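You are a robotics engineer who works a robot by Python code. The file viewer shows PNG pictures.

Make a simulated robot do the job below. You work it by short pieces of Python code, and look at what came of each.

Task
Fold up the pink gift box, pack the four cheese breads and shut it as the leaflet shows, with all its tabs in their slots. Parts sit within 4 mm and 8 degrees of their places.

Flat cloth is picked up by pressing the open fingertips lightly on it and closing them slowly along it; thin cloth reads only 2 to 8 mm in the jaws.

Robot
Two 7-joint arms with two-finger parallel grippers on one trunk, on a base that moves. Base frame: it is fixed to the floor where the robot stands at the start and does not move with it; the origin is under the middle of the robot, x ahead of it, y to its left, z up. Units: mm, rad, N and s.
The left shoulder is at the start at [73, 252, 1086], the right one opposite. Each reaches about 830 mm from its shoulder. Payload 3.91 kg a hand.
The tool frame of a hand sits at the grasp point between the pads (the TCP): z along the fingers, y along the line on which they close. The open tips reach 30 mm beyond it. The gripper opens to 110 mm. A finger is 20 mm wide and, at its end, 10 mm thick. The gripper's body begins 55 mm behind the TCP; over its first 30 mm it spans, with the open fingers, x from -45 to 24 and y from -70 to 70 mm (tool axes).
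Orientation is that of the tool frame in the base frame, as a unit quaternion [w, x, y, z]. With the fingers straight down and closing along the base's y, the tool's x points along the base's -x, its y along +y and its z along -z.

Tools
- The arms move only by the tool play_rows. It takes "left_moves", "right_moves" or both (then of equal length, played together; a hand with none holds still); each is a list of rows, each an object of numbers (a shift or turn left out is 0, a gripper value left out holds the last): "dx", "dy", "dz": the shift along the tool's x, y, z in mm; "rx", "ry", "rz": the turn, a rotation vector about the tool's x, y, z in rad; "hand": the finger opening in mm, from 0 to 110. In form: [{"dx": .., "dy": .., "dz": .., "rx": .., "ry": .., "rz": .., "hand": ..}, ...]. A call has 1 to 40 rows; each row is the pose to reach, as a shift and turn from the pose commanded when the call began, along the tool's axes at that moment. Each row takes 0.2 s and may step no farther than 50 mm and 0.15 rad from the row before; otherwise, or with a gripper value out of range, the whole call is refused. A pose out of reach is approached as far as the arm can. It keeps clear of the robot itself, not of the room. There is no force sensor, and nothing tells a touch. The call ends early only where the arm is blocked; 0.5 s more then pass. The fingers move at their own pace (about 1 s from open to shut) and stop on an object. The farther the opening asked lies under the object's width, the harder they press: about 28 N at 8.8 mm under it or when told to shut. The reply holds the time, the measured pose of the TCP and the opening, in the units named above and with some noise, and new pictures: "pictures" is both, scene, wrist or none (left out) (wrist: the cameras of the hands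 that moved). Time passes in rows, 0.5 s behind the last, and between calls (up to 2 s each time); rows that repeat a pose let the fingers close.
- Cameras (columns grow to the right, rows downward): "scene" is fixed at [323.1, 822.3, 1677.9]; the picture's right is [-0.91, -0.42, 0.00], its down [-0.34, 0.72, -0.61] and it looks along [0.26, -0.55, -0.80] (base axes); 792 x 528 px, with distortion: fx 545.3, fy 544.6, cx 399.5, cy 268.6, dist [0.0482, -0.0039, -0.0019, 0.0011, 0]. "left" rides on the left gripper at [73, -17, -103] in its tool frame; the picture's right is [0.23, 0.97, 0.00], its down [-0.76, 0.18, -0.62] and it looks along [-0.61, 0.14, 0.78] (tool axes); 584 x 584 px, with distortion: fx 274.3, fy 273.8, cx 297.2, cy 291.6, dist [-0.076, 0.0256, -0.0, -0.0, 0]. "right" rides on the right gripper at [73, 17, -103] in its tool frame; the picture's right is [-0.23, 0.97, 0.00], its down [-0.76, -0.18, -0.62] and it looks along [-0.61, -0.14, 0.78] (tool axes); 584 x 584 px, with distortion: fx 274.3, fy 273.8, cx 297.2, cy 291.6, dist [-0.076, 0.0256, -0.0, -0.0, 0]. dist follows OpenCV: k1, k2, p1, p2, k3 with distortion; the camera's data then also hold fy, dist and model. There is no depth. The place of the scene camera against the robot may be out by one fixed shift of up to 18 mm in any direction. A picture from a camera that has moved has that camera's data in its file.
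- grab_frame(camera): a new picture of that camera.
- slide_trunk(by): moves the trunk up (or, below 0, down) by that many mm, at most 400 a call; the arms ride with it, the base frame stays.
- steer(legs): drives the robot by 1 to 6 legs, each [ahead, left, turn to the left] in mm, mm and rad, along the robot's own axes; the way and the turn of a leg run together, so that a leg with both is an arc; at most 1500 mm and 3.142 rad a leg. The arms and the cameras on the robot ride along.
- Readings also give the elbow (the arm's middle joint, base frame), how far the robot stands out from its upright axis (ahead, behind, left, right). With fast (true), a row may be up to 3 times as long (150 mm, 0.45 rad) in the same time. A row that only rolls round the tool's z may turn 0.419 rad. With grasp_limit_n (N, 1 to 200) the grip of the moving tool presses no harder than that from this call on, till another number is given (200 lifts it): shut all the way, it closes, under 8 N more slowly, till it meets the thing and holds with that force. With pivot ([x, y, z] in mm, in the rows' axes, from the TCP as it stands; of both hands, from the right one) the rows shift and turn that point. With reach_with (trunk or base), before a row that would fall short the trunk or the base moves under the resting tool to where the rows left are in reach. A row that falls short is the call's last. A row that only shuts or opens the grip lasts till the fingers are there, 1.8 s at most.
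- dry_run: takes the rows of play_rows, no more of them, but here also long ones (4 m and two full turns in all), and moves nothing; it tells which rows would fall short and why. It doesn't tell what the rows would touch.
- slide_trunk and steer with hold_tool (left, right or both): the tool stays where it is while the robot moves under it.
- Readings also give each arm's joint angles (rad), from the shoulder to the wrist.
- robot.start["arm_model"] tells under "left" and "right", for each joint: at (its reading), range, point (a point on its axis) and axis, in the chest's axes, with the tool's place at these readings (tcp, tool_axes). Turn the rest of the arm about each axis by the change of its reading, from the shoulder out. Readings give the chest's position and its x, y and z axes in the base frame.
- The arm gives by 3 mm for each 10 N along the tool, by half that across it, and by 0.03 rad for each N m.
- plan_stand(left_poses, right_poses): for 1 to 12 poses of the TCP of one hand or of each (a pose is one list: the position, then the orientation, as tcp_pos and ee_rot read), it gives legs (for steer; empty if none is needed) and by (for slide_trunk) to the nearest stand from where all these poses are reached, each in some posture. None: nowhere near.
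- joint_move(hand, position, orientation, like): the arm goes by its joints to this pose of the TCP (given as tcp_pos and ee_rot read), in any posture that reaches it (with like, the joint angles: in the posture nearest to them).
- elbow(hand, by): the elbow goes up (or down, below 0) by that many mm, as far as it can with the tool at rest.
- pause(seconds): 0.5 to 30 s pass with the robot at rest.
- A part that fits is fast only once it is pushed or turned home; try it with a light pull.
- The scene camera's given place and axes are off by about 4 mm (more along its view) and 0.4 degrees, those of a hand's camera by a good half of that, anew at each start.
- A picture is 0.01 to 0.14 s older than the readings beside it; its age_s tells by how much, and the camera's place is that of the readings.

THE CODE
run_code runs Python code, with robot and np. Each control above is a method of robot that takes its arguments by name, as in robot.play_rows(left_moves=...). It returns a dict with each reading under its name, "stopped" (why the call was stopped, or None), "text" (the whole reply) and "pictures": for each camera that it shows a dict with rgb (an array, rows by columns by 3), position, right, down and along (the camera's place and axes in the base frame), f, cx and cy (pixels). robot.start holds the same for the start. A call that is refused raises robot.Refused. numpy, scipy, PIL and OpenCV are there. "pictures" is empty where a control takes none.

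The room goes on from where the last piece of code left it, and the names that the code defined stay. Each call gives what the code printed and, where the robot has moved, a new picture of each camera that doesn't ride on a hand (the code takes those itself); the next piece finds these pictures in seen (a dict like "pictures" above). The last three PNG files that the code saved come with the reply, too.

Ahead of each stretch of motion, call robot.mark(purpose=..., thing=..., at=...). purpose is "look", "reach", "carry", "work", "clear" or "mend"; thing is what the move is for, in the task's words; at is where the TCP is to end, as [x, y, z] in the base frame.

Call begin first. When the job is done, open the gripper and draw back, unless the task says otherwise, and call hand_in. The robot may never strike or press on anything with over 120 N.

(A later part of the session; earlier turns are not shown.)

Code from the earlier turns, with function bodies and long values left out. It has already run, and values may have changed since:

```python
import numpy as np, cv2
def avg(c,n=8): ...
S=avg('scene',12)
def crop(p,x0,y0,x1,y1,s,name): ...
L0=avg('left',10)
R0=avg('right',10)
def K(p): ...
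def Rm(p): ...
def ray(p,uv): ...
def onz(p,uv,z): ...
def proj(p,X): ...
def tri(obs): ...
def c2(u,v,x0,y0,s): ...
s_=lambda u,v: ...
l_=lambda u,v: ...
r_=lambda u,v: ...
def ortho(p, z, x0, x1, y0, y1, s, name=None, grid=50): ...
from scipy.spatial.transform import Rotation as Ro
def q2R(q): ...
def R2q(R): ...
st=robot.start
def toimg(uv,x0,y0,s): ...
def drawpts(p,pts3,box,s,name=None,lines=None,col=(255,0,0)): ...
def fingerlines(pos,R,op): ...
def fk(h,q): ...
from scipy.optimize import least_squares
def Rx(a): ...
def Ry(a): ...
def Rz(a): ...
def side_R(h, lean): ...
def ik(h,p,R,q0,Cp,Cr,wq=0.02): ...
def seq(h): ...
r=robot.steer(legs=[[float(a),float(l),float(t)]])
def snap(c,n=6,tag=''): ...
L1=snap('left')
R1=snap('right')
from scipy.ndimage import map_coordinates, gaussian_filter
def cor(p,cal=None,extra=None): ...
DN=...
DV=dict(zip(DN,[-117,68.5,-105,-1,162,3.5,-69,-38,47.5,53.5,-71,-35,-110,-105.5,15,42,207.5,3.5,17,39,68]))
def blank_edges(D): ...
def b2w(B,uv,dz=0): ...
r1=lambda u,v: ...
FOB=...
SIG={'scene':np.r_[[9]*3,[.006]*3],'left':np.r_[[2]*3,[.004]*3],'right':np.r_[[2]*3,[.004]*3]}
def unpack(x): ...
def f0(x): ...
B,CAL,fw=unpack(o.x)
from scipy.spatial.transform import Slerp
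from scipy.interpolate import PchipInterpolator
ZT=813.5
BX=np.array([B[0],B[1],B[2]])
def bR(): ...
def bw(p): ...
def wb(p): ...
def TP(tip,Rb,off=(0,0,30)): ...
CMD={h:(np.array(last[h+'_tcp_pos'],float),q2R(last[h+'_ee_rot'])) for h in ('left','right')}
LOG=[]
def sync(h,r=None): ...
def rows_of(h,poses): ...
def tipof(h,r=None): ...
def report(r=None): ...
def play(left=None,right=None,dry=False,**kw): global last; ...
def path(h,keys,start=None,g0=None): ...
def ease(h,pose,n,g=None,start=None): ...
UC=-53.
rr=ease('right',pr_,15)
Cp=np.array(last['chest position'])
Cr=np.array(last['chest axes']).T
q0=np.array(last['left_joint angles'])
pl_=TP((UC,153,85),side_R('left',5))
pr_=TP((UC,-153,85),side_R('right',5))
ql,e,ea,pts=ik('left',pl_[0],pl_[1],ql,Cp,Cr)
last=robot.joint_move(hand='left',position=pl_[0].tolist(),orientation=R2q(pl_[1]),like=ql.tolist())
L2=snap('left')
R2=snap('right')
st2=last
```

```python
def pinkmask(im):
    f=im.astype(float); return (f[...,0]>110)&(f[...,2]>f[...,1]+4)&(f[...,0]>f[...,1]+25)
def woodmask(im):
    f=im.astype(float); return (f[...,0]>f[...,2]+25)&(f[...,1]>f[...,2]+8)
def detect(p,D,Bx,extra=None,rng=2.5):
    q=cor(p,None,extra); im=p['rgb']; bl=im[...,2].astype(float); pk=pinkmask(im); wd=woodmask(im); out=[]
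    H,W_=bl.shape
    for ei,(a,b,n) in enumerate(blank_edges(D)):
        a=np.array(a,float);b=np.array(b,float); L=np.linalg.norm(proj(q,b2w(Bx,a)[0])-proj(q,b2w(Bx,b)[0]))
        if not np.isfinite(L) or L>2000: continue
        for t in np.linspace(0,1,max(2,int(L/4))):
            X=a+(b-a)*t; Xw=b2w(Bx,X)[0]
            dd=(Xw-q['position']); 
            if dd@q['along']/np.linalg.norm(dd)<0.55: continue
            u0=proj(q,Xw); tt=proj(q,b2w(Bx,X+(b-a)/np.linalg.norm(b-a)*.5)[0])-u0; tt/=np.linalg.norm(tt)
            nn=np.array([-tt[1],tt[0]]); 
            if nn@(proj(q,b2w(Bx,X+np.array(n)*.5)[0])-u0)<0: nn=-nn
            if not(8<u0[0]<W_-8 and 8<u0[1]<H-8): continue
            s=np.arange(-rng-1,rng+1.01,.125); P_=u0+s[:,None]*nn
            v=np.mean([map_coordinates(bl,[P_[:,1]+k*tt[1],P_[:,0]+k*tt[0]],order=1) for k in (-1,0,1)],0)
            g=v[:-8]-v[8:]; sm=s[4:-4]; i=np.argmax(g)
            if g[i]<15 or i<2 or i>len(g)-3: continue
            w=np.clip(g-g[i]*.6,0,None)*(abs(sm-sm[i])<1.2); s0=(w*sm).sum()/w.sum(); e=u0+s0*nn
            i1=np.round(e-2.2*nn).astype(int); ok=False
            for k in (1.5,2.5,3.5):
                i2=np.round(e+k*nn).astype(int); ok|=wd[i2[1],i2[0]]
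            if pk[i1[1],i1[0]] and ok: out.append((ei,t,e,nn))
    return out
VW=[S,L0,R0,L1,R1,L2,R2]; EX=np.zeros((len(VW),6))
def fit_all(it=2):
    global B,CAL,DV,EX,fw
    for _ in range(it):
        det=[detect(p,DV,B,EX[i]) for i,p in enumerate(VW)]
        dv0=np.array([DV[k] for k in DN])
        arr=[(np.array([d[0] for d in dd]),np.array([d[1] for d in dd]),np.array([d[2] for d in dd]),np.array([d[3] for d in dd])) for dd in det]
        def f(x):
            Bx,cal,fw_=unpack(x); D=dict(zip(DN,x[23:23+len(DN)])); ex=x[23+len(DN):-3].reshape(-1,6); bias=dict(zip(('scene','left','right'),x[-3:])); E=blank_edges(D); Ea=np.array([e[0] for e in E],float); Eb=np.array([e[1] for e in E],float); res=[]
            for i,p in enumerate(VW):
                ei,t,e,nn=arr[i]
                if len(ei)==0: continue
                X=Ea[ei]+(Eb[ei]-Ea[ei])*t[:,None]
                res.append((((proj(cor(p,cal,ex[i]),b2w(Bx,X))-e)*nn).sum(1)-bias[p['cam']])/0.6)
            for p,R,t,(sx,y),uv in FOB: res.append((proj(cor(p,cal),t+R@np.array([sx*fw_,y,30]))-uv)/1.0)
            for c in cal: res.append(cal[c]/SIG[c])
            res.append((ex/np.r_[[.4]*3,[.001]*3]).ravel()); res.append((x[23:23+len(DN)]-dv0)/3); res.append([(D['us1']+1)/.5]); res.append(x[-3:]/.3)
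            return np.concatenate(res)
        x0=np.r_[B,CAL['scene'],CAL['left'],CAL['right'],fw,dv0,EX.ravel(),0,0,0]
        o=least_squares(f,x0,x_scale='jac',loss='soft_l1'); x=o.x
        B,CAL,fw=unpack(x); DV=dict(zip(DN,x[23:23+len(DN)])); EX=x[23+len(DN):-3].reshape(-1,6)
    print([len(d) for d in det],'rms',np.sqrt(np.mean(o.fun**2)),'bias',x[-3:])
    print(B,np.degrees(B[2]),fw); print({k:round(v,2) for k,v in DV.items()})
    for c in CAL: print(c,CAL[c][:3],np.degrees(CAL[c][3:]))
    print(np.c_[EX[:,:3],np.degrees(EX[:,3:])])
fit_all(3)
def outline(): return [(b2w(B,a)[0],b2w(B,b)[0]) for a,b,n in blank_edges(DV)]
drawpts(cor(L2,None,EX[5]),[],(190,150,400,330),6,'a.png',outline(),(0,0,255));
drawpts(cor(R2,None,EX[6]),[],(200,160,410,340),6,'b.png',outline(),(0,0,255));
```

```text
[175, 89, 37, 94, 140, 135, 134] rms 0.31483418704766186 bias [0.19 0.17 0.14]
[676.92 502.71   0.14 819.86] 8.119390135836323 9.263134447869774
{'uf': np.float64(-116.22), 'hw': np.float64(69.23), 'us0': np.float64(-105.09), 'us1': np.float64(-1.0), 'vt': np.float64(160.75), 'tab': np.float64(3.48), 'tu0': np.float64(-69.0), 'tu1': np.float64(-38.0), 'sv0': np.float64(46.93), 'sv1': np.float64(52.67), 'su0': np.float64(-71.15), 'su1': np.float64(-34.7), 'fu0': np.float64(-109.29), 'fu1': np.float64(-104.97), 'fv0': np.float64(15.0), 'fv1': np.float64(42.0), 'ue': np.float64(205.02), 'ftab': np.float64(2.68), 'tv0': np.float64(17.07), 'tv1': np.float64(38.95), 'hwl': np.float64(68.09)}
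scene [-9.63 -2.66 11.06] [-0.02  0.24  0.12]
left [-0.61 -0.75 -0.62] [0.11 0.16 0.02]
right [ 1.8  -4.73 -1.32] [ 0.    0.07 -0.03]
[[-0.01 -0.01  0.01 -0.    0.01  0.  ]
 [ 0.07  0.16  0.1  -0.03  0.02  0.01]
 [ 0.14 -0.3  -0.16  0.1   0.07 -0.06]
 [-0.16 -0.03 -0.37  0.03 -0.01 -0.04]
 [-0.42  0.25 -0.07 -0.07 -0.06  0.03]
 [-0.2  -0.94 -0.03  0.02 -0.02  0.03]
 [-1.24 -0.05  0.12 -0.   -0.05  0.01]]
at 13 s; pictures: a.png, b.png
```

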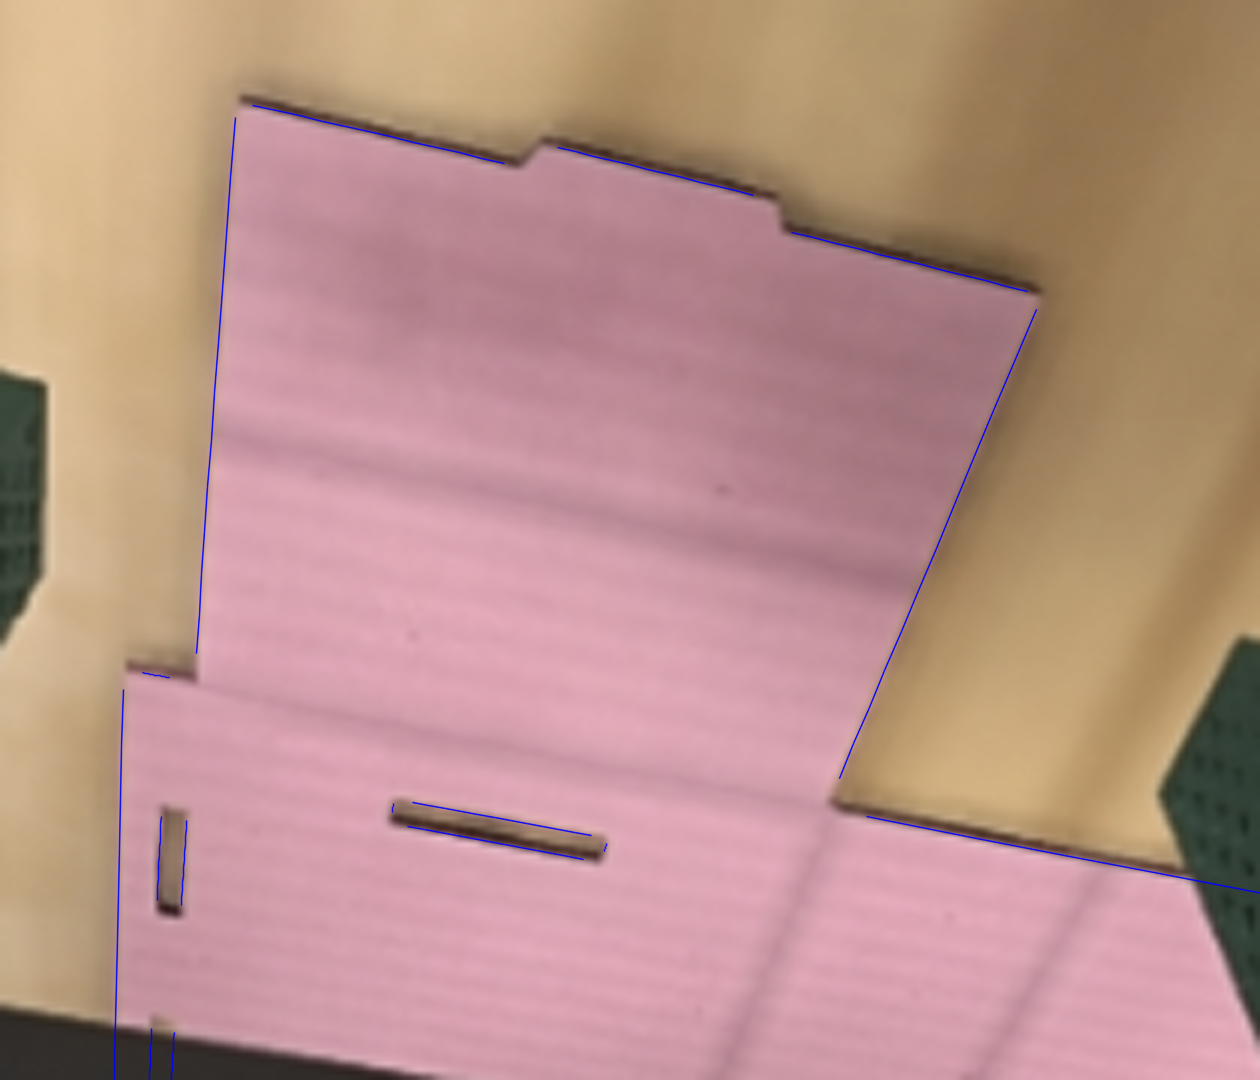

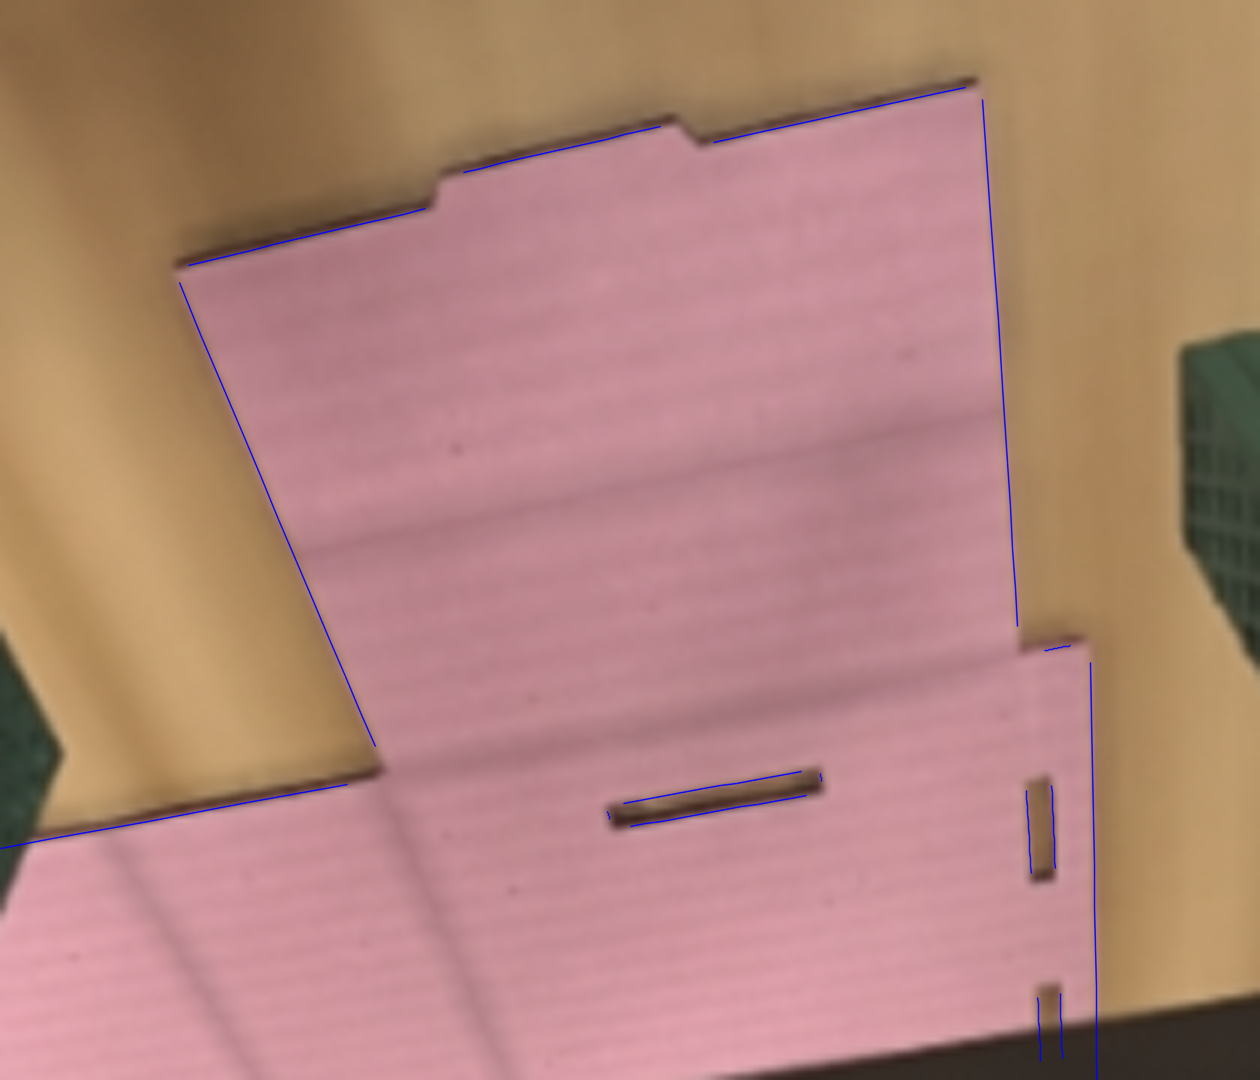

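```python
ZT=817.0; BX=np.array([B[0],B[1],B[2]])
def prof(p,ex,axis,rng,other):
    q=cor(p,None,ex); s=np.arange(rng[0],rng[1],.25); out=[]
    for o_ in np.linspace(other[0],other[1],40):
        X=np.c_[np.full_like(s,o_),s] if axis=='v' else np.c_[s,np.full_like(s,o_)]
        uv=proj(q,b2w(B,X)); out.append(map_coordinates(p['rgb'][...,1].astype(float),[uv[:,1],uv[:,0]],order=1))
    v=np.mean(out,0); v=v-np.linspace(v[:4].mean(),v[-4:].mean(),len(v)); w=np.clip(-v-.4*(-v).max(),0,None)
    return round((w*s).sum()/w.sum(),1)
for nm,p,ex in (('S',S,EX[0]),('R1',R1,EX[4]),('L2',L2,EX[5]),('R2',R2,EX[6])):
    o_=[]
    for sg in (1,-1):
        if (nm=='L2' and sg<0) or (nm=='R2' and sg>0): continue
        o_+=[prof(p,ex,'v',sorted((sg*58,sg*78)),(-95,-15)),prof(p,ex,'v',sorted((sg*104,sg*126)),(-95,-15))]
    if nm in('S','R1'): o_+=[prof(p,ex,'u',(a-10,a+10),(-55,40)) for a in (0,50,158)]
    print(nm,o_)
for h in ('left','right'): sync(h)
pl_=TP((UC,151,10),side_R('left',3)); pr_=TP((UC,-151,10),side_R('right',3))
robot.mark(purpose='reach',thing='side flaps of the gift box',at=pl_[0].tolist())
play(left=ease('left',pl_,6),right=ease('right',pr_,6))
L3=snap('left'); R3=snap('right'); st3=last
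VW+=[L3,R3]; EX=np.r_[EX,np.zeros((2,6))]
drawpts(cor(L3),[],(140,170,460,330),4,'a.png',outline(),(0,0,255));
drawpts(cor(R3),[],(140,170,460,330),4,'b.png',outline(),(0,0,255));
```

```text
S [np.float64(67.9), np.float64(114.3), np.float64(-67.6), np.float64(-113.3), np.float64(0.7), np.float64(49.7), np.float64(157.8)]
R1 [np.float64(67.3), np.float64(114.2), np.float64(-67.9), np.float64(-113.5), np.float64(0.6), np.float64(49.6), np.float64(157.6)]
L2 [np.float64(67.7), np.float64(114.0)]
R2 [np.float64(-67.9), np.float64(-113.4)]
t 14.2 stopped None
left tip [-53.71 150.81   7.14] err [-0.65 -0.28 -2.86] rot err [ 0.16  0.12 -0.17] open 109.9 q [2.061, 0.714, -1.609, 1.95, 1.525, -1.47, -0.335]
right tip [ -52.01 -151.52    9.94] err [ 0.84 -0.51 -0.06] rot err [-0.02 -0.29 -0.1 ] open 110.0 q [2.002, 0.689, -1.534, 1.939, 1.489, -1.518, -0.325]
at 14 s; pictures: scene, a.png, b.png
```

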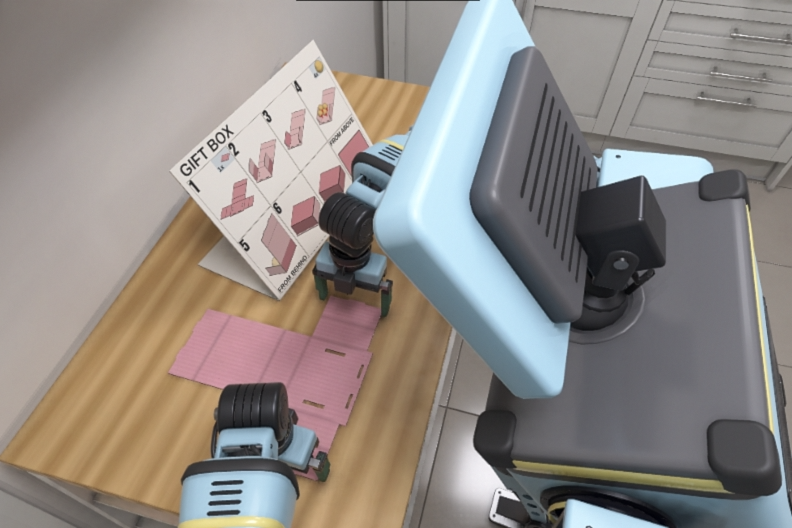

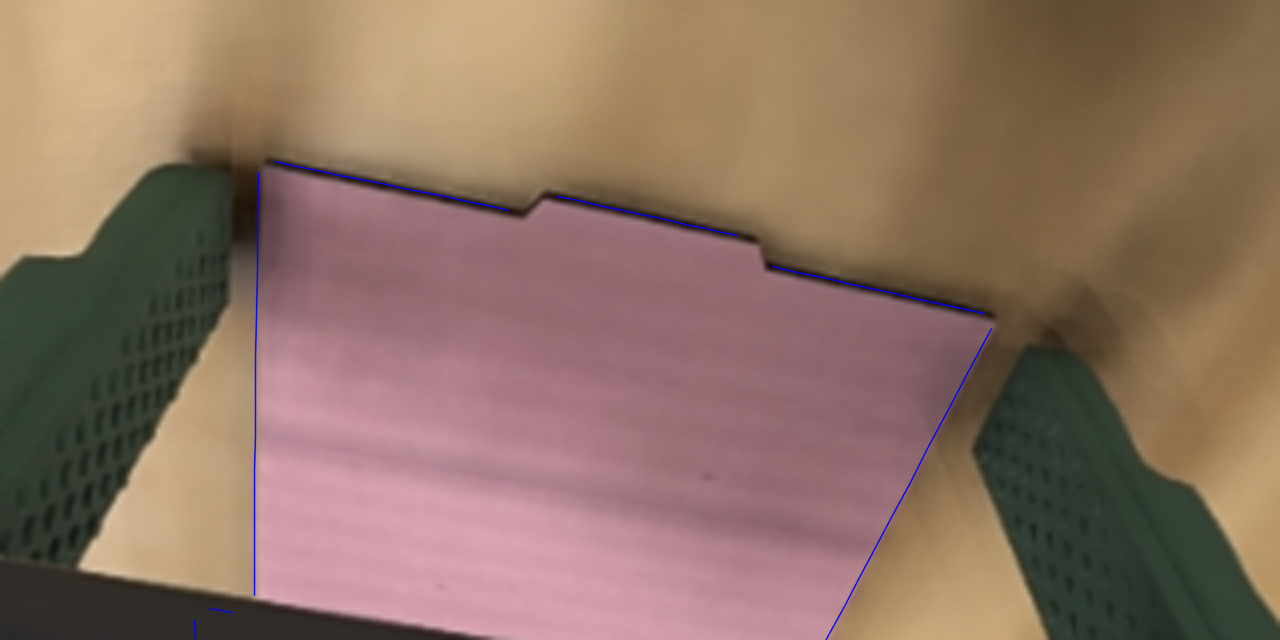

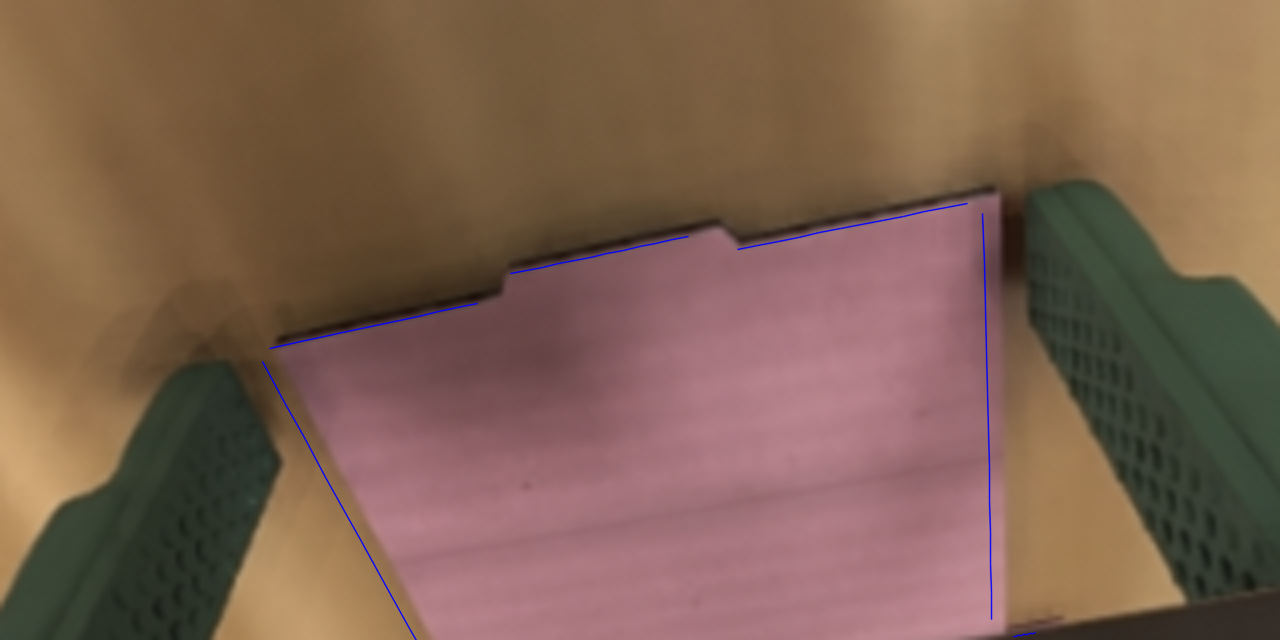

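```python
def fit_view(p,ex0=None,sig=(3,.004),rngs=(6,3,2)):
    ex=np.zeros(6) if ex0 is None else ex0
    E=blank_edges(DV); Ea=np.array([e[0] for e in E],float); Eb=np.array([e[1] for e in E],float)
    for rng in rngs:
        dd=detect(p,DV,B,ex,rng); ei,t,e,nn=[np.array([d[k] for d in dd]) for k in range(4)]
        X=b2w(B,Ea[ei]+(Eb[ei]-Ea[ei])*t[:,None])
        f=lambda x:np.r_[(((proj(cor(p,None,x),X)-e)*nn).sum(1)-.17)/.6,x/np.r_[[sig[0]]*3,[sig[1]]*3]]
        o=least_squares(f,ex,x_scale='jac',loss='soft_l1'); ex=o.x
    return ex,len(dd),np.sqrt(np.mean(o.fun**2))
# nominal camera in the tool frame, from the start readings
def cam_in_tool(p,r,h):
    R=q2R(r[h+'_ee_rot']); t=np.array(r[h+'_tcp_pos']); return R.T@(p['position']-t), Rm(p)@R
for p,r_,h in ((L0,st,'left'),(L2,st2,'left'),(L3,st3,'left'),(R0,st,'right'),(R2,st2,'right'),(R3,st3,'right')):
    print(h,cam_in_tool(p,r_,h)[0],np.round(cam_in_tool(p,r_,h)[1][2],4)*100)
CT={h:(np.array([73,s*17,-103.]),None) for h,s in (('left',-1),('right',1))}
for p,h in ((L3,'left'),(R3,'right')):
    ex,n,rms=fit_view(p); print(h,n,rms,'shift in box axes',(ex[:3]@Rm(p))@bR(),'rot',np.degrees(ex[3:]@Rm(p))@bR())
    q=cor(p,None,ex); q0=cor(p)
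    tipw=bw(tipof(h,st3)); loc=Rm(q0)@(tipw-q0['position']); print('  true tip',wb(q['position']+loc@Rm(q)),'read',tipof(h,st3))
```

```text
left [  73.4   -18.01 -103.66] [-60.67  14.41  78.18]
left [  73.94  -15.37 -103.59] [-60.68  14.21  78.2 ]
left [  73.19  -16.03 -103.82] [-60.81  14.27  78.1 ]
right [  71.62   15.46 -103.09] [-60.58 -14.28  78.27]
right [  73.64   16.41 -102.75] [-60.53 -14.26  78.31]
right [  74.36   18.29 -101.8 ] [-60.73 -14.16  78.18]
left 97 0.2656122744693775 shift in box axes [ 0.04  0.68 -0.22] rot [-0.03 -0.   -0.18]
  true tip [-53.92 151.36   6.97] read [-53.71 150.81   7.14]
right 55 0.17753726334358225 shift in box axes [2.4  0.48 0.35] rot [ 0.01  0.01 -0.11]
  true tip [ -49.46 -151.06   10.31] read [ -52.01 -151.52    9.94]
at 14 s; pictures: none, as the robot has not moved
```

```python
st1=r if 'robot x, y, heading' in r else None
print(st1['t'])
MNT={}
for h,vs in (('left',((L0,st),(L1,st1),(L2,st2),(L3,st3))),('right',((R0,st),(R1,st1),(R2,st2),(R3,st3)))):
    M=np.mean([cam_in_tool(p,r_,h)[1] for p,r_ in vs],0); U,_,Vt=np.linalg.svd(M)
    MNT[h]=(np.array([73,-17 if h=='left' else 17,-103.]),U@Vt)
def repose(p,r_):
    h=p['cam']
    if h=='scene': return p
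    R=q2R(r_[h+'_ee_rot']); p['position']=np.array(r_[h+'_tcp_pos'])+R@MNT[h][0]; p['right'],p['down'],p['along']=MNT[h][1]@R.T; p['st']=r_; return p
for p,r_ in ((L0,st),(L1,st1),(L2,st2),(L3,st3),(R0,st),(R1,st1),(R2,st2),(R3,st3)): repose(p,r_)
def shot(c,n=5): return repose(snap(c,n),last)
EX[:]=0; EX[7]=fit_view(L3)[0]; EX[8]=fit_view(R3)[0]; EX[5]=fit_view(L2)[0]; EX[6]=fit_view(R2)[0]
fit_all(3)
BX=np.array([B[0],B[1],B[2]]); ZT=B[3]-3
def truetip(p,ex):
    h=p['cam']; q=cor(p,None,ex); q0=cor(p); tipw=bw(tipof(h,p['st'])); loc=Rm(q0)@(tipw-q0['position']); return wb(q['position']+loc@Rm(q))
for i in (5,6,7,8): print(VW[i]['cam'],truetip(VW[i],EX[i]),tipof(VW[i]['cam'],VW[i]['st']))
```

```text
4.0
[175, 89, 37, 99, 142, 135, 135, 98, 55] rms 0.29552848179499064 bias [0.11 0.04 0.02]
[675.88 503.57   0.14 821.37] 8.264405657981387 9.276824522804365
{'uf': np.float64(-115.7), 'hw': np.float64(68.99), 'us0': np.float64(-104.62), 'us1': np.float64(-1.0), 'vt': np.float64(160.39), 'tab': np.float64(3.49), 'tu0': np.float64(-69.02), 'tu1': np.float64(-38.0), 'sv0': np.float64(46.71), 'sv1': np.float64(52.78), 'su0': np.float64(-71.01), 'su1': np.float64(-34.3), 'fu0': np.float64(-109.06), 'fu1': np.float64(-104.47), 'fv0': np.float64(15.0), 'fv1': np.float64(41.99), 'ue': np.float64(204.62), 'ftab': np.float64(2.8), 'tv0': np.float64(17.07), 'tv1': np.float64(38.94), 'hwl': np.float64(67.89)}
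scene [-8.97 -2.21 10.69] [0.02 0.19 0.  ]
left [-0.75 -0.75 -2.64] [ 0.09  0.24 -0.03]
right [ 0.65 -3.64 -1.09] [ 0.    0.16 -0.09]
[[-0.01 -0.    0.01  0.    0.    0.  ]
 [ 0.19  0.19  0.07 -0.04  0.05  0.01]
 [ 0.2  -0.06 -0.13  0.03  0.05 -0.01]
 [-0.14 -0.19 -0.46  0.04 -0.02 -0.02]
 [-0.   -0.1  -0.07 -0.    0.    0.04]
 [ 0.42 -1.06  0.03  0.04  0.03 -0.01]
 [-0.59 -0.29 -0.13  0.   -0.05 -0.04]
 [-0.06  0.26 -0.1  -0.02 -0.02  0.02]
 [ 0.16 -0.17 -0.03  0.    0.    0.  ]]
left [-50.55 152.46  79.12] [-50.83 151.54  79.94]
right [ -51.68 -154.87   78.93] [ -52.31 -154.42   79.05]
left [-52.48 149.75   6.04] [-52.43 149.94   5.76]
right [ -51.69 -152.5     8.47] [ -51.49 -152.39    8.57]
at 14 s; pictures: none, as the robot has not moved
```

```python
for h in ('left','right'): sync(h)
UC=-52.8
pl_=TP((UC,150.5,-1),side_R('left',2)); pr_=TP((UC,-150.5,-1),side_R('right',2))
robot.mark(purpose='reach',thing='side flaps of the gift box',at=pl_[0].tolist())
play(left=ease('left',pl_,4),right=ease('right',pr_,4))
L4=shot('left'); R4=shot('right')
for p in (L4,R4):
    ex,n,rms=fit_view(p); print(n,rms,truetip(p,ex))
drawpts(cor(L4),[],(140,170,460,330),4,'a.png',outline(),(0,0,255));
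drawpts(cor(R4),[],(140,170,460,330),4,'b.png',outline(),(0,0,255));
print(last['chest position'],st3['chest position'])
```

```text
t 15.2 stopped None
left tip [-52.3  150.48   2.55] err [0.37 0.09 3.55] rot err [-0.21 -0.24  0.18] open 109.8 q [2.054, 0.71, -1.618, 1.948, 1.506, -1.468, -0.323]
right tip [ -52.29 -151.02    2.55] err [ 0.52 -0.49  3.55] rot err [-0.05  0.02 -0.15] open 110.0 q [1.995, 0.67, -1.545, 1.923, 1.477, -1.527, -0.321]
90 0.2332774549755958 [-52.05 150.71   1.04]
59 0.1857465645868875 [ -51.51 -150.71    2.14]
[212.3, 432.8, 1089.8] [212.7, 432.8, 1089.7]
at 15 s; pictures: scene, a.png, b.png
```

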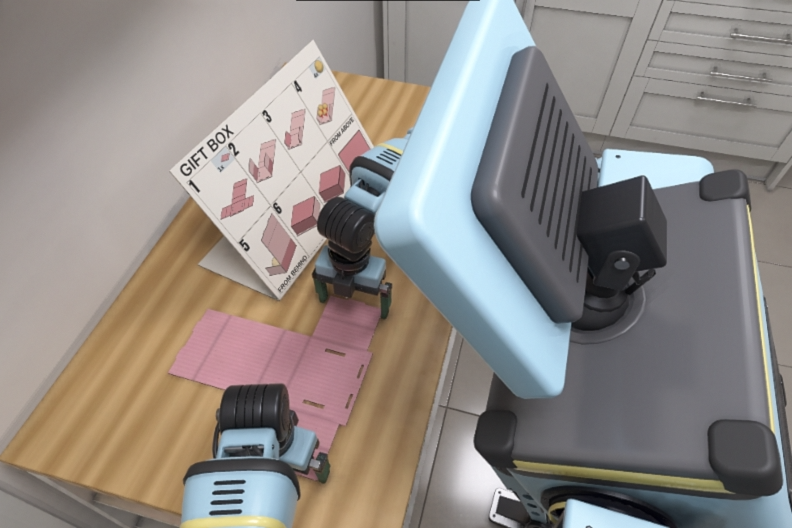

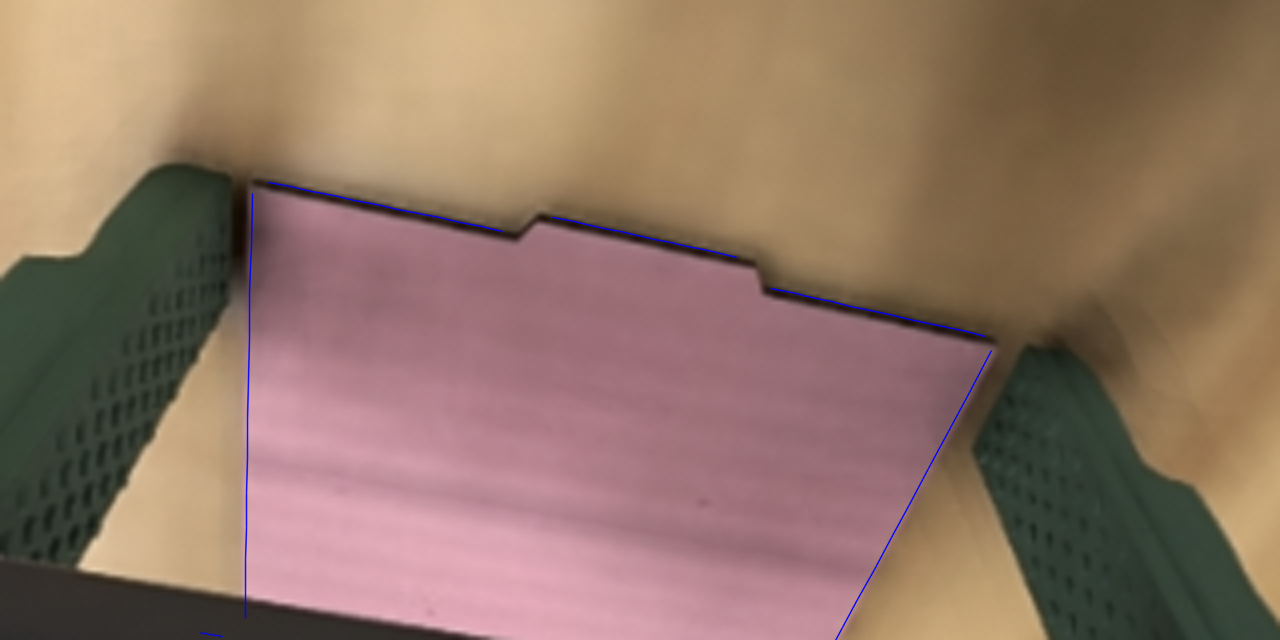

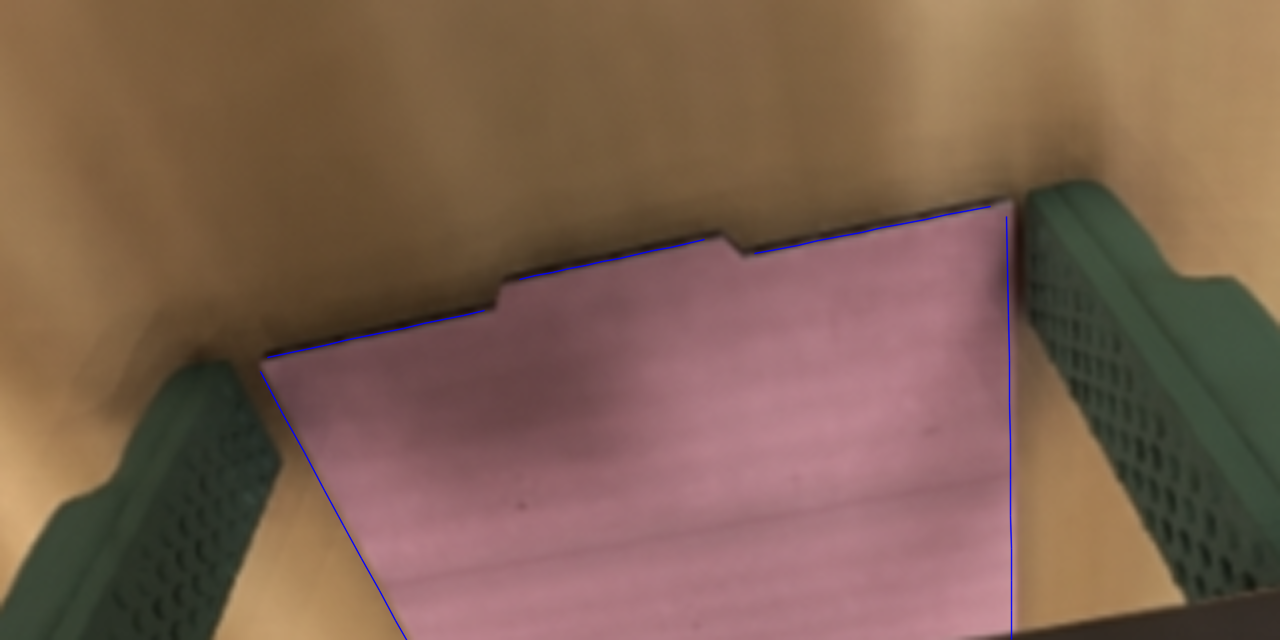

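```python
pl_=TP((UC-.8,150.5,2.2),side_R('left',2)); pr_=TP((UC-1.4,-150.3,2.2),side_R('right',2))
robot.mark(purpose='work',thing='side walls of the gift box',at=pl_[0].tolist())
play(left=ease('left',pl_,1)+[pl_+(90,)]*3,right=ease('right',pr_,1)+[pr_+(90,)]*3,grasp_limit_n=8)
L5=shot('left'); R5=shot('right')
drawpts(cor(L5),[],(140,170,460,330),4,'a.png',outline(),(0,0,255));
drawpts(cor(R5),[],(140,170,460,330),4,'b.png',outline(),(0,0,255));
```

```text
t 17.5 stopped None
left tip [-52.85 151.83   5.45] err [0.66 1.48 3.25] rot err [-0.29 -0.16  0.18] open 89.8 q [2.059, 0.712, -1.613, 1.955, 1.511, -1.475, -0.316]
right tip [ -53.83 -150.85    1.55] err [ 0.42 -0.57 -0.65] rot err [ 0.04  0.1  -0.31] open 103.2 q [1.995, 0.67, -1.543, 1.929, 1.478, -1.527, -0.316]
at 18 s; pictures: scene, a.png, b.png
```

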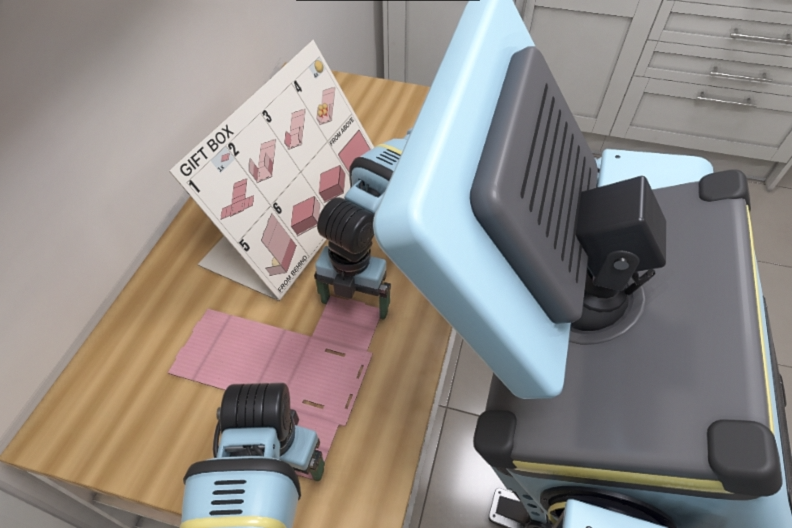

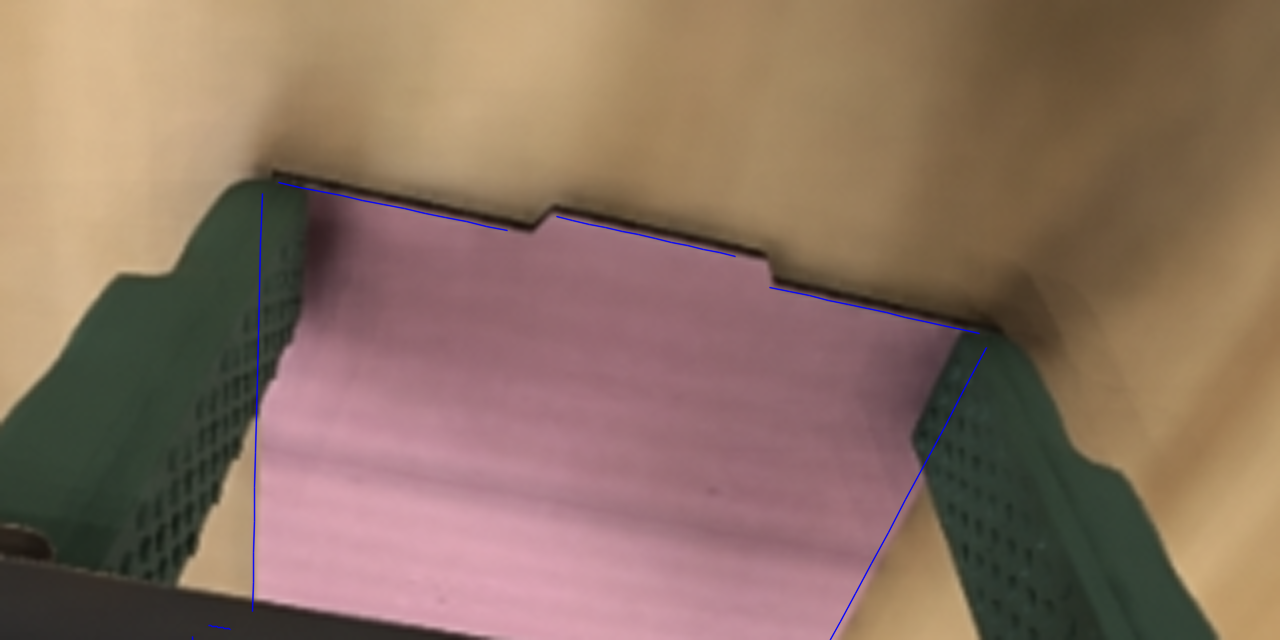

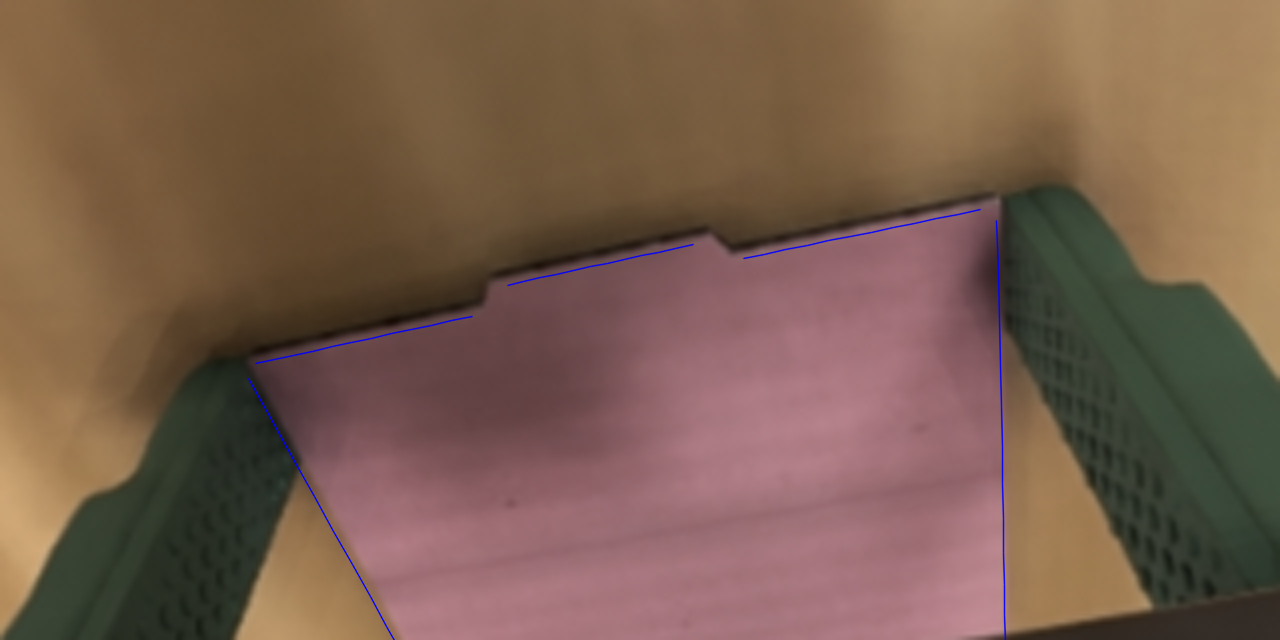

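```python
for k in LOG[-3:]: print(k['text']); print()
for p in (L5,R5):
    ex,n,rms=fit_view(p); print(n,rms,truetip(p,ex))
for h in ('left','right'):
    p=robot.grab_frame(camera=h)['pictures'][h]; print(h,p['age_s'],wb(p['position']),wb(shot(h,1)['position']))
```

```text
t: 14.2
left_tcp_pos: [602.3, 645.9, 854.1]
left_ee_rot: [0.018, 0.656, 0.754, -0.017]
left_opening: 109.9
left_joint angles: [2.061, 0.714, -1.609, 1.95, 1.525, -1.47, -0.335]
left_elbow: [434.4, 914.3, 1064.5]
right_tcp_pos: [646.9, 343.8, 856.9]
right_ee_rot: [-0.019, 0.755, -0.656, -0.018]
right_opening: 110.0
right_joint angles: [2.002, 0.689, -1.534, 1.939, 1.489, -1.518, -0.325]
right_elbow: [561.5, 34.9, 1052.2]
left joints allow a turn about the tool's z of: [2.618, -3.316]
right joints allow a turn about the tool's z of: [3.316, -2.618]
trunk travel left (down, up): [-344.0, 171.0]
robot x, y, heading: [156.8, 422.9, 0.138]
stands out: [545.0, 308.0, 511.0, 504.0]
chest position: [212.7, 432.8, 1089.7]
chest axes: [[0.8474, 0.118, -0.5177], [-0.1379, 0.9904, 0.0], [0.5128, 0.0714, 0.8556]]

t: 15.2
left_tcp_pos: [602.2, 646.1, 850.9]
left_ee_rot: [0.016, 0.653, 0.757, -0.011]
left_opening: 109.8
left_joint angles: [2.054, 0.71, -1.618, 1.948, 1.506, -1.468, -0.323]
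left_elbow: [436.1, 915.2, 1064.4]
right_tcp_pos: [646.0, 345.6, 850.9]
right_ee_rot: [-0.011, 0.755, -0.655, -0.013]
right_opening: 110.0
right_joint angles: [1.995, 0.67, -1.545, 1.923, 1.477, -1.527, -0.321]
right_elbow: [565.4, 42.5, 1046.3]
left joints allow a turn about the tool's z of: [2.618, -3.316]
right joints allow a turn about the tool's z of: [3.316, -2.618]
trunk travel left (down, up): [-344.0, 171.0]
robot x, y, heading: [156.8, 422.9, 0.138]
stands out: [546.0, 308.0, 510.0, 498.0]
chest position: [212.3, 432.8, 1089.8]
chest axes: [[0.8477, 0.1179, -0.5173], [-0.1378, 0.9905, 0.0], [0.5123, 0.0713, 0.8558]]

t: 17.5
left_tcp_pos: [601.5, 647.4, 853.8]
left_ee_rot: [0.016, 0.653, 0.757, -0.012]
left_opening: 89.8
left_joint angles: [2.059, 0.712, -1.613, 1.955, 1.511, -1.475, -0.316]
left_elbow: [435.1, 912.1, 1065.9]
right_tcp_pos: [644.5, 345.5, 849.9]
right_ee_rot: [-0.011, 0.754, -0.656, -0.014]
right_opening: 103.2
right_joint angles: [1.995, 0.67, -1.543, 1.929, 1.478, -1.527, -0.316]
right_elbow: [565.4, 42.5, 1046.3]
left joints allow a turn about the tool's z of: [2.618, -3.316]
right joints allow a turn about the tool's z of: [3.316, -2.618]
trunk travel left (down, up): [-344.0, 171.0]
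robot x, y, heading: [156.8, 423.0, 0.138]
stands out: [541.0, 308.0, 511.0, 498.0]
chest position: [212.7, 432.8, 1089.7]
chest axes: [[0.8474, 0.118, -0.5177], [-0.1379, 0.9904, 0.0], [0.5127, 0.0714, 0.8556]]

72 0.22828476809872286 [-53.63 150.57   4.14]
54 0.2228384314611952 [ -53.06 -149.97    2.36]
left 0.081 [-71.15 228.73 135.43] [-70.45 230.02 135.39]
right 0.076 [ -71.14 -228.32  131.13] [ -71.02 -228.45  131.9 ]
at 18 s; pictures: none, as the robot has not moved
```

```python
CMD['left']=(CMD['left'][0]+bR()@np.array([.65,.28,2.86]),CMD['left'][1])
print(wb(CMD['left'][0]+CMD['left'][1][:,2]*30))
pl_=TP((UC-.3,150.5,1.0),side_R('left',2))
robot.mark(purpose='mend',thing='left side flap of the gift box',at=pl_[0].tolist())
play(left=[CMD['left']+(110,)]+ease('left',pl_,2,110)+[pl_+(110,)]+[pl_+(90,)]*2,grasp_limit_n=8)
L5=shot('left')
ex,n,rms=fit_view(L5); print(n,rms,truetip(L5,ex))
drawpts(cor(L5),[],(140,170,460,330),4,'a.png',outline(),(0,0,255));
```

```text
[-52.95 150.78   5.06]
t 20.1 stopped None
left tip [-53.37 151.94   0.95] err [-0.23  1.54 -0.05] rot err [-0.19  0.08  0.17] open 103.2 q [2.053, 0.71, -1.616, 1.951, 1.508, -1.473, -0.319]
right tip [ -54.06 -151.11    1.54] err [ 0.19 -0.74 -0.65] rot err [-0.12  0.11 -0.24] open 103.2 q [1.995, 0.67, -1.543, 1.929, 1.478, -1.527, -0.318]
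82 0.1590815859851656 [-52.96 150.78   0.74]
at 20 s; pictures: scene, a.png
```

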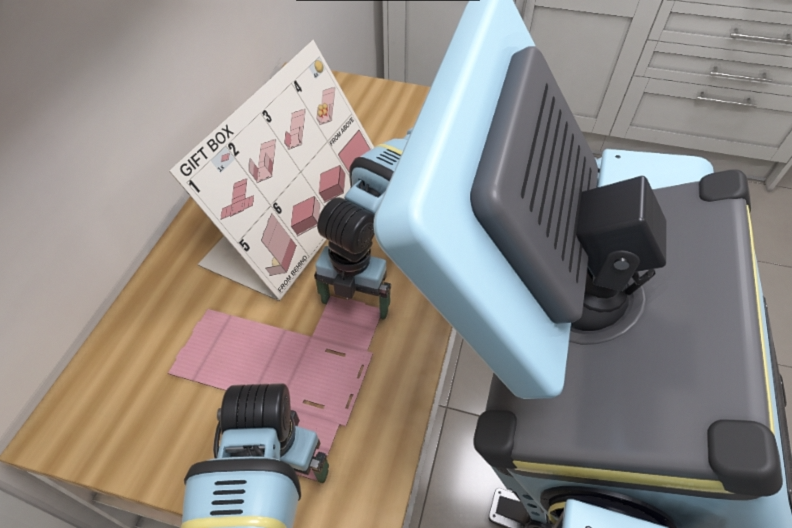

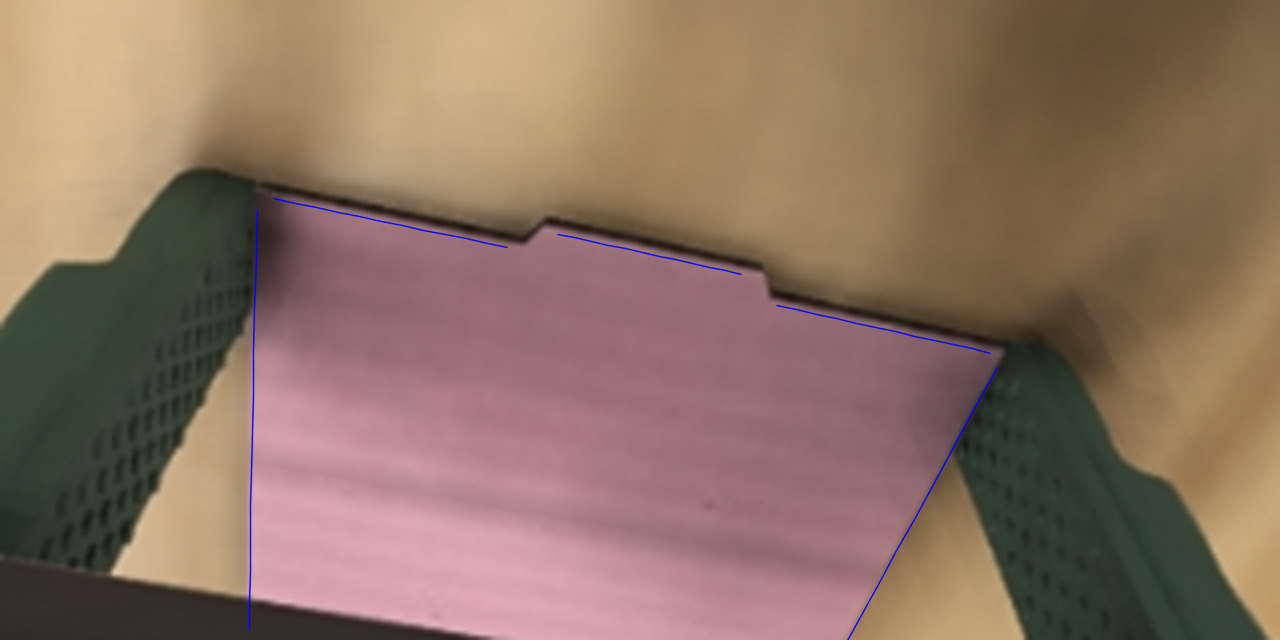

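```python
ZT=819.7
HV,HW=67.7,1.4
SG={'left':1,'right':-1}
def about(pose,c,ang):
    # turn a pose by ang (deg) about the box's u axis through c=(v,w)
    Q=bR()@Rx(ang)@bR().T; cw=bw((0,c[0],c[1])); return cw+Q@(pose[0]-cw),Q@pose[1]
G0={h:CMD[h] for h in SG}
rows={h:[about(G0[h],(SG[h]*HV,HW),SG[h]*a)+(None,) for a in (1.5,4,8,12,16,19,20)] for h in SG}
robot.mark(purpose='work',thing='side walls of the gift box',at=rows['left'][-1][0].tolist())
play(left=rows['left'],right=rows['right'])
def panels(th=(0,0),be=(0,0),lid=(0,0,0),pose=None,dw=1.4):
    """wire frame of the box's mid surface; th, be: (left,right) wall and flap folds; lid: back, lid, front folds"""
    Ls=[]
    def poly(P,close=True):
        P=[pose(p) if pose else bw(p) for p in P]
        for a,b in zip(P,P[1:]+(P[:1] if close else [])): Ls.append((a,b))
    poly([(-115.7,-69,dw),(-115.7,69,dw),(0,69,dw),(0,-69,dw)])
    for s,t,b in ((1,th[0],be[0]),(-1,th[1],be[1])):
        poly([(-71,s*46.7,dw),(-71,s*52.8,dw),(-34.3,s*52.8,dw),(-34.3,s*46.7,dw)])
        poly([(-109,s*15,dw),(-109,s*42,dw),(-104.5,s*42,dw),(-104.5,s*15,dw)])
        a=np.array([HV,dw]); d1=np.array([np.cos(np.radians(t)),np.sin(np.radians(t))]); m=a+46*d1
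        d2=np.array([np.cos(np.radians(t+b)),np.sin(np.radians(t+b))]); e=m+46.7*d2; e2=m+50.2*d2
        F=lambda u,q:(u,s*q[0],q[1])
        poly([F(-104.6,a),F(-104.6,m),F(-1,m),F(-1,a)]); poly([F(-104.6,m),F(-104.6,e),F(-70,e),F(-68,e2),F(-38,e2),F(-36,e),F(-1,e),F(-1,m)],False)
    a=np.array([.5,dw]); ang=0
    for L_,f_ in zip((49.1,108,47),lid):
        ang+=f_; d=np.array([np.cos(np.radians(ang)),np.sin(np.radians(ang))]); b=a+L_*d
        poly([(a[0],-68,a[1]),(b[0],-68,b[1]),(b[0],68,b[1]),(a[0],68,a[1])]); a=b
    b=a+3*d
    for s in (1,-1): poly([(a[0],s*17,a[1]),(b[0],s*18,b[1]),(b[0],s*39,b[1]),(a[0],s*40,a[1])],False)
    return Ls
def look(wire=None,cams=('scene','left','right'),sb=(200,230,440,490),hb=(92,60,512,360)):
    global V_
    V_={c:shot(c,4) for c in cams}
    for c,nm in zip(cams,'abc'):
        drawpts(cor(V_[c]),[],sb if c=='scene' else hb,4 if c=='scene' else 3 if hb[2]-hb[0]<450 else 2,nm+'.png',wire,(0,0,255))
look(panels((20,20)))
```

```text
t 22.0 stopped None
left tip [-52.61 146.49  27.6 ] err [ 0.38  0.3  -0.53] rot err [ 0.18 -0.29  0.23] open 103.1 q [2.152, 0.478, -1.7, 1.854, 1.511, -1.765, -0.188]
right tip [ -52.29 -148.45   28.93] err [ 1.89 -2.77 -0.29] rot err [-0.36 -0.08 -0.12] open 103.2 q [2.15, 0.442, -1.696, 1.827, 1.515, -1.768, -0.195]
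at 22 s; pictures: scene, a.png, b.png, c.png
```

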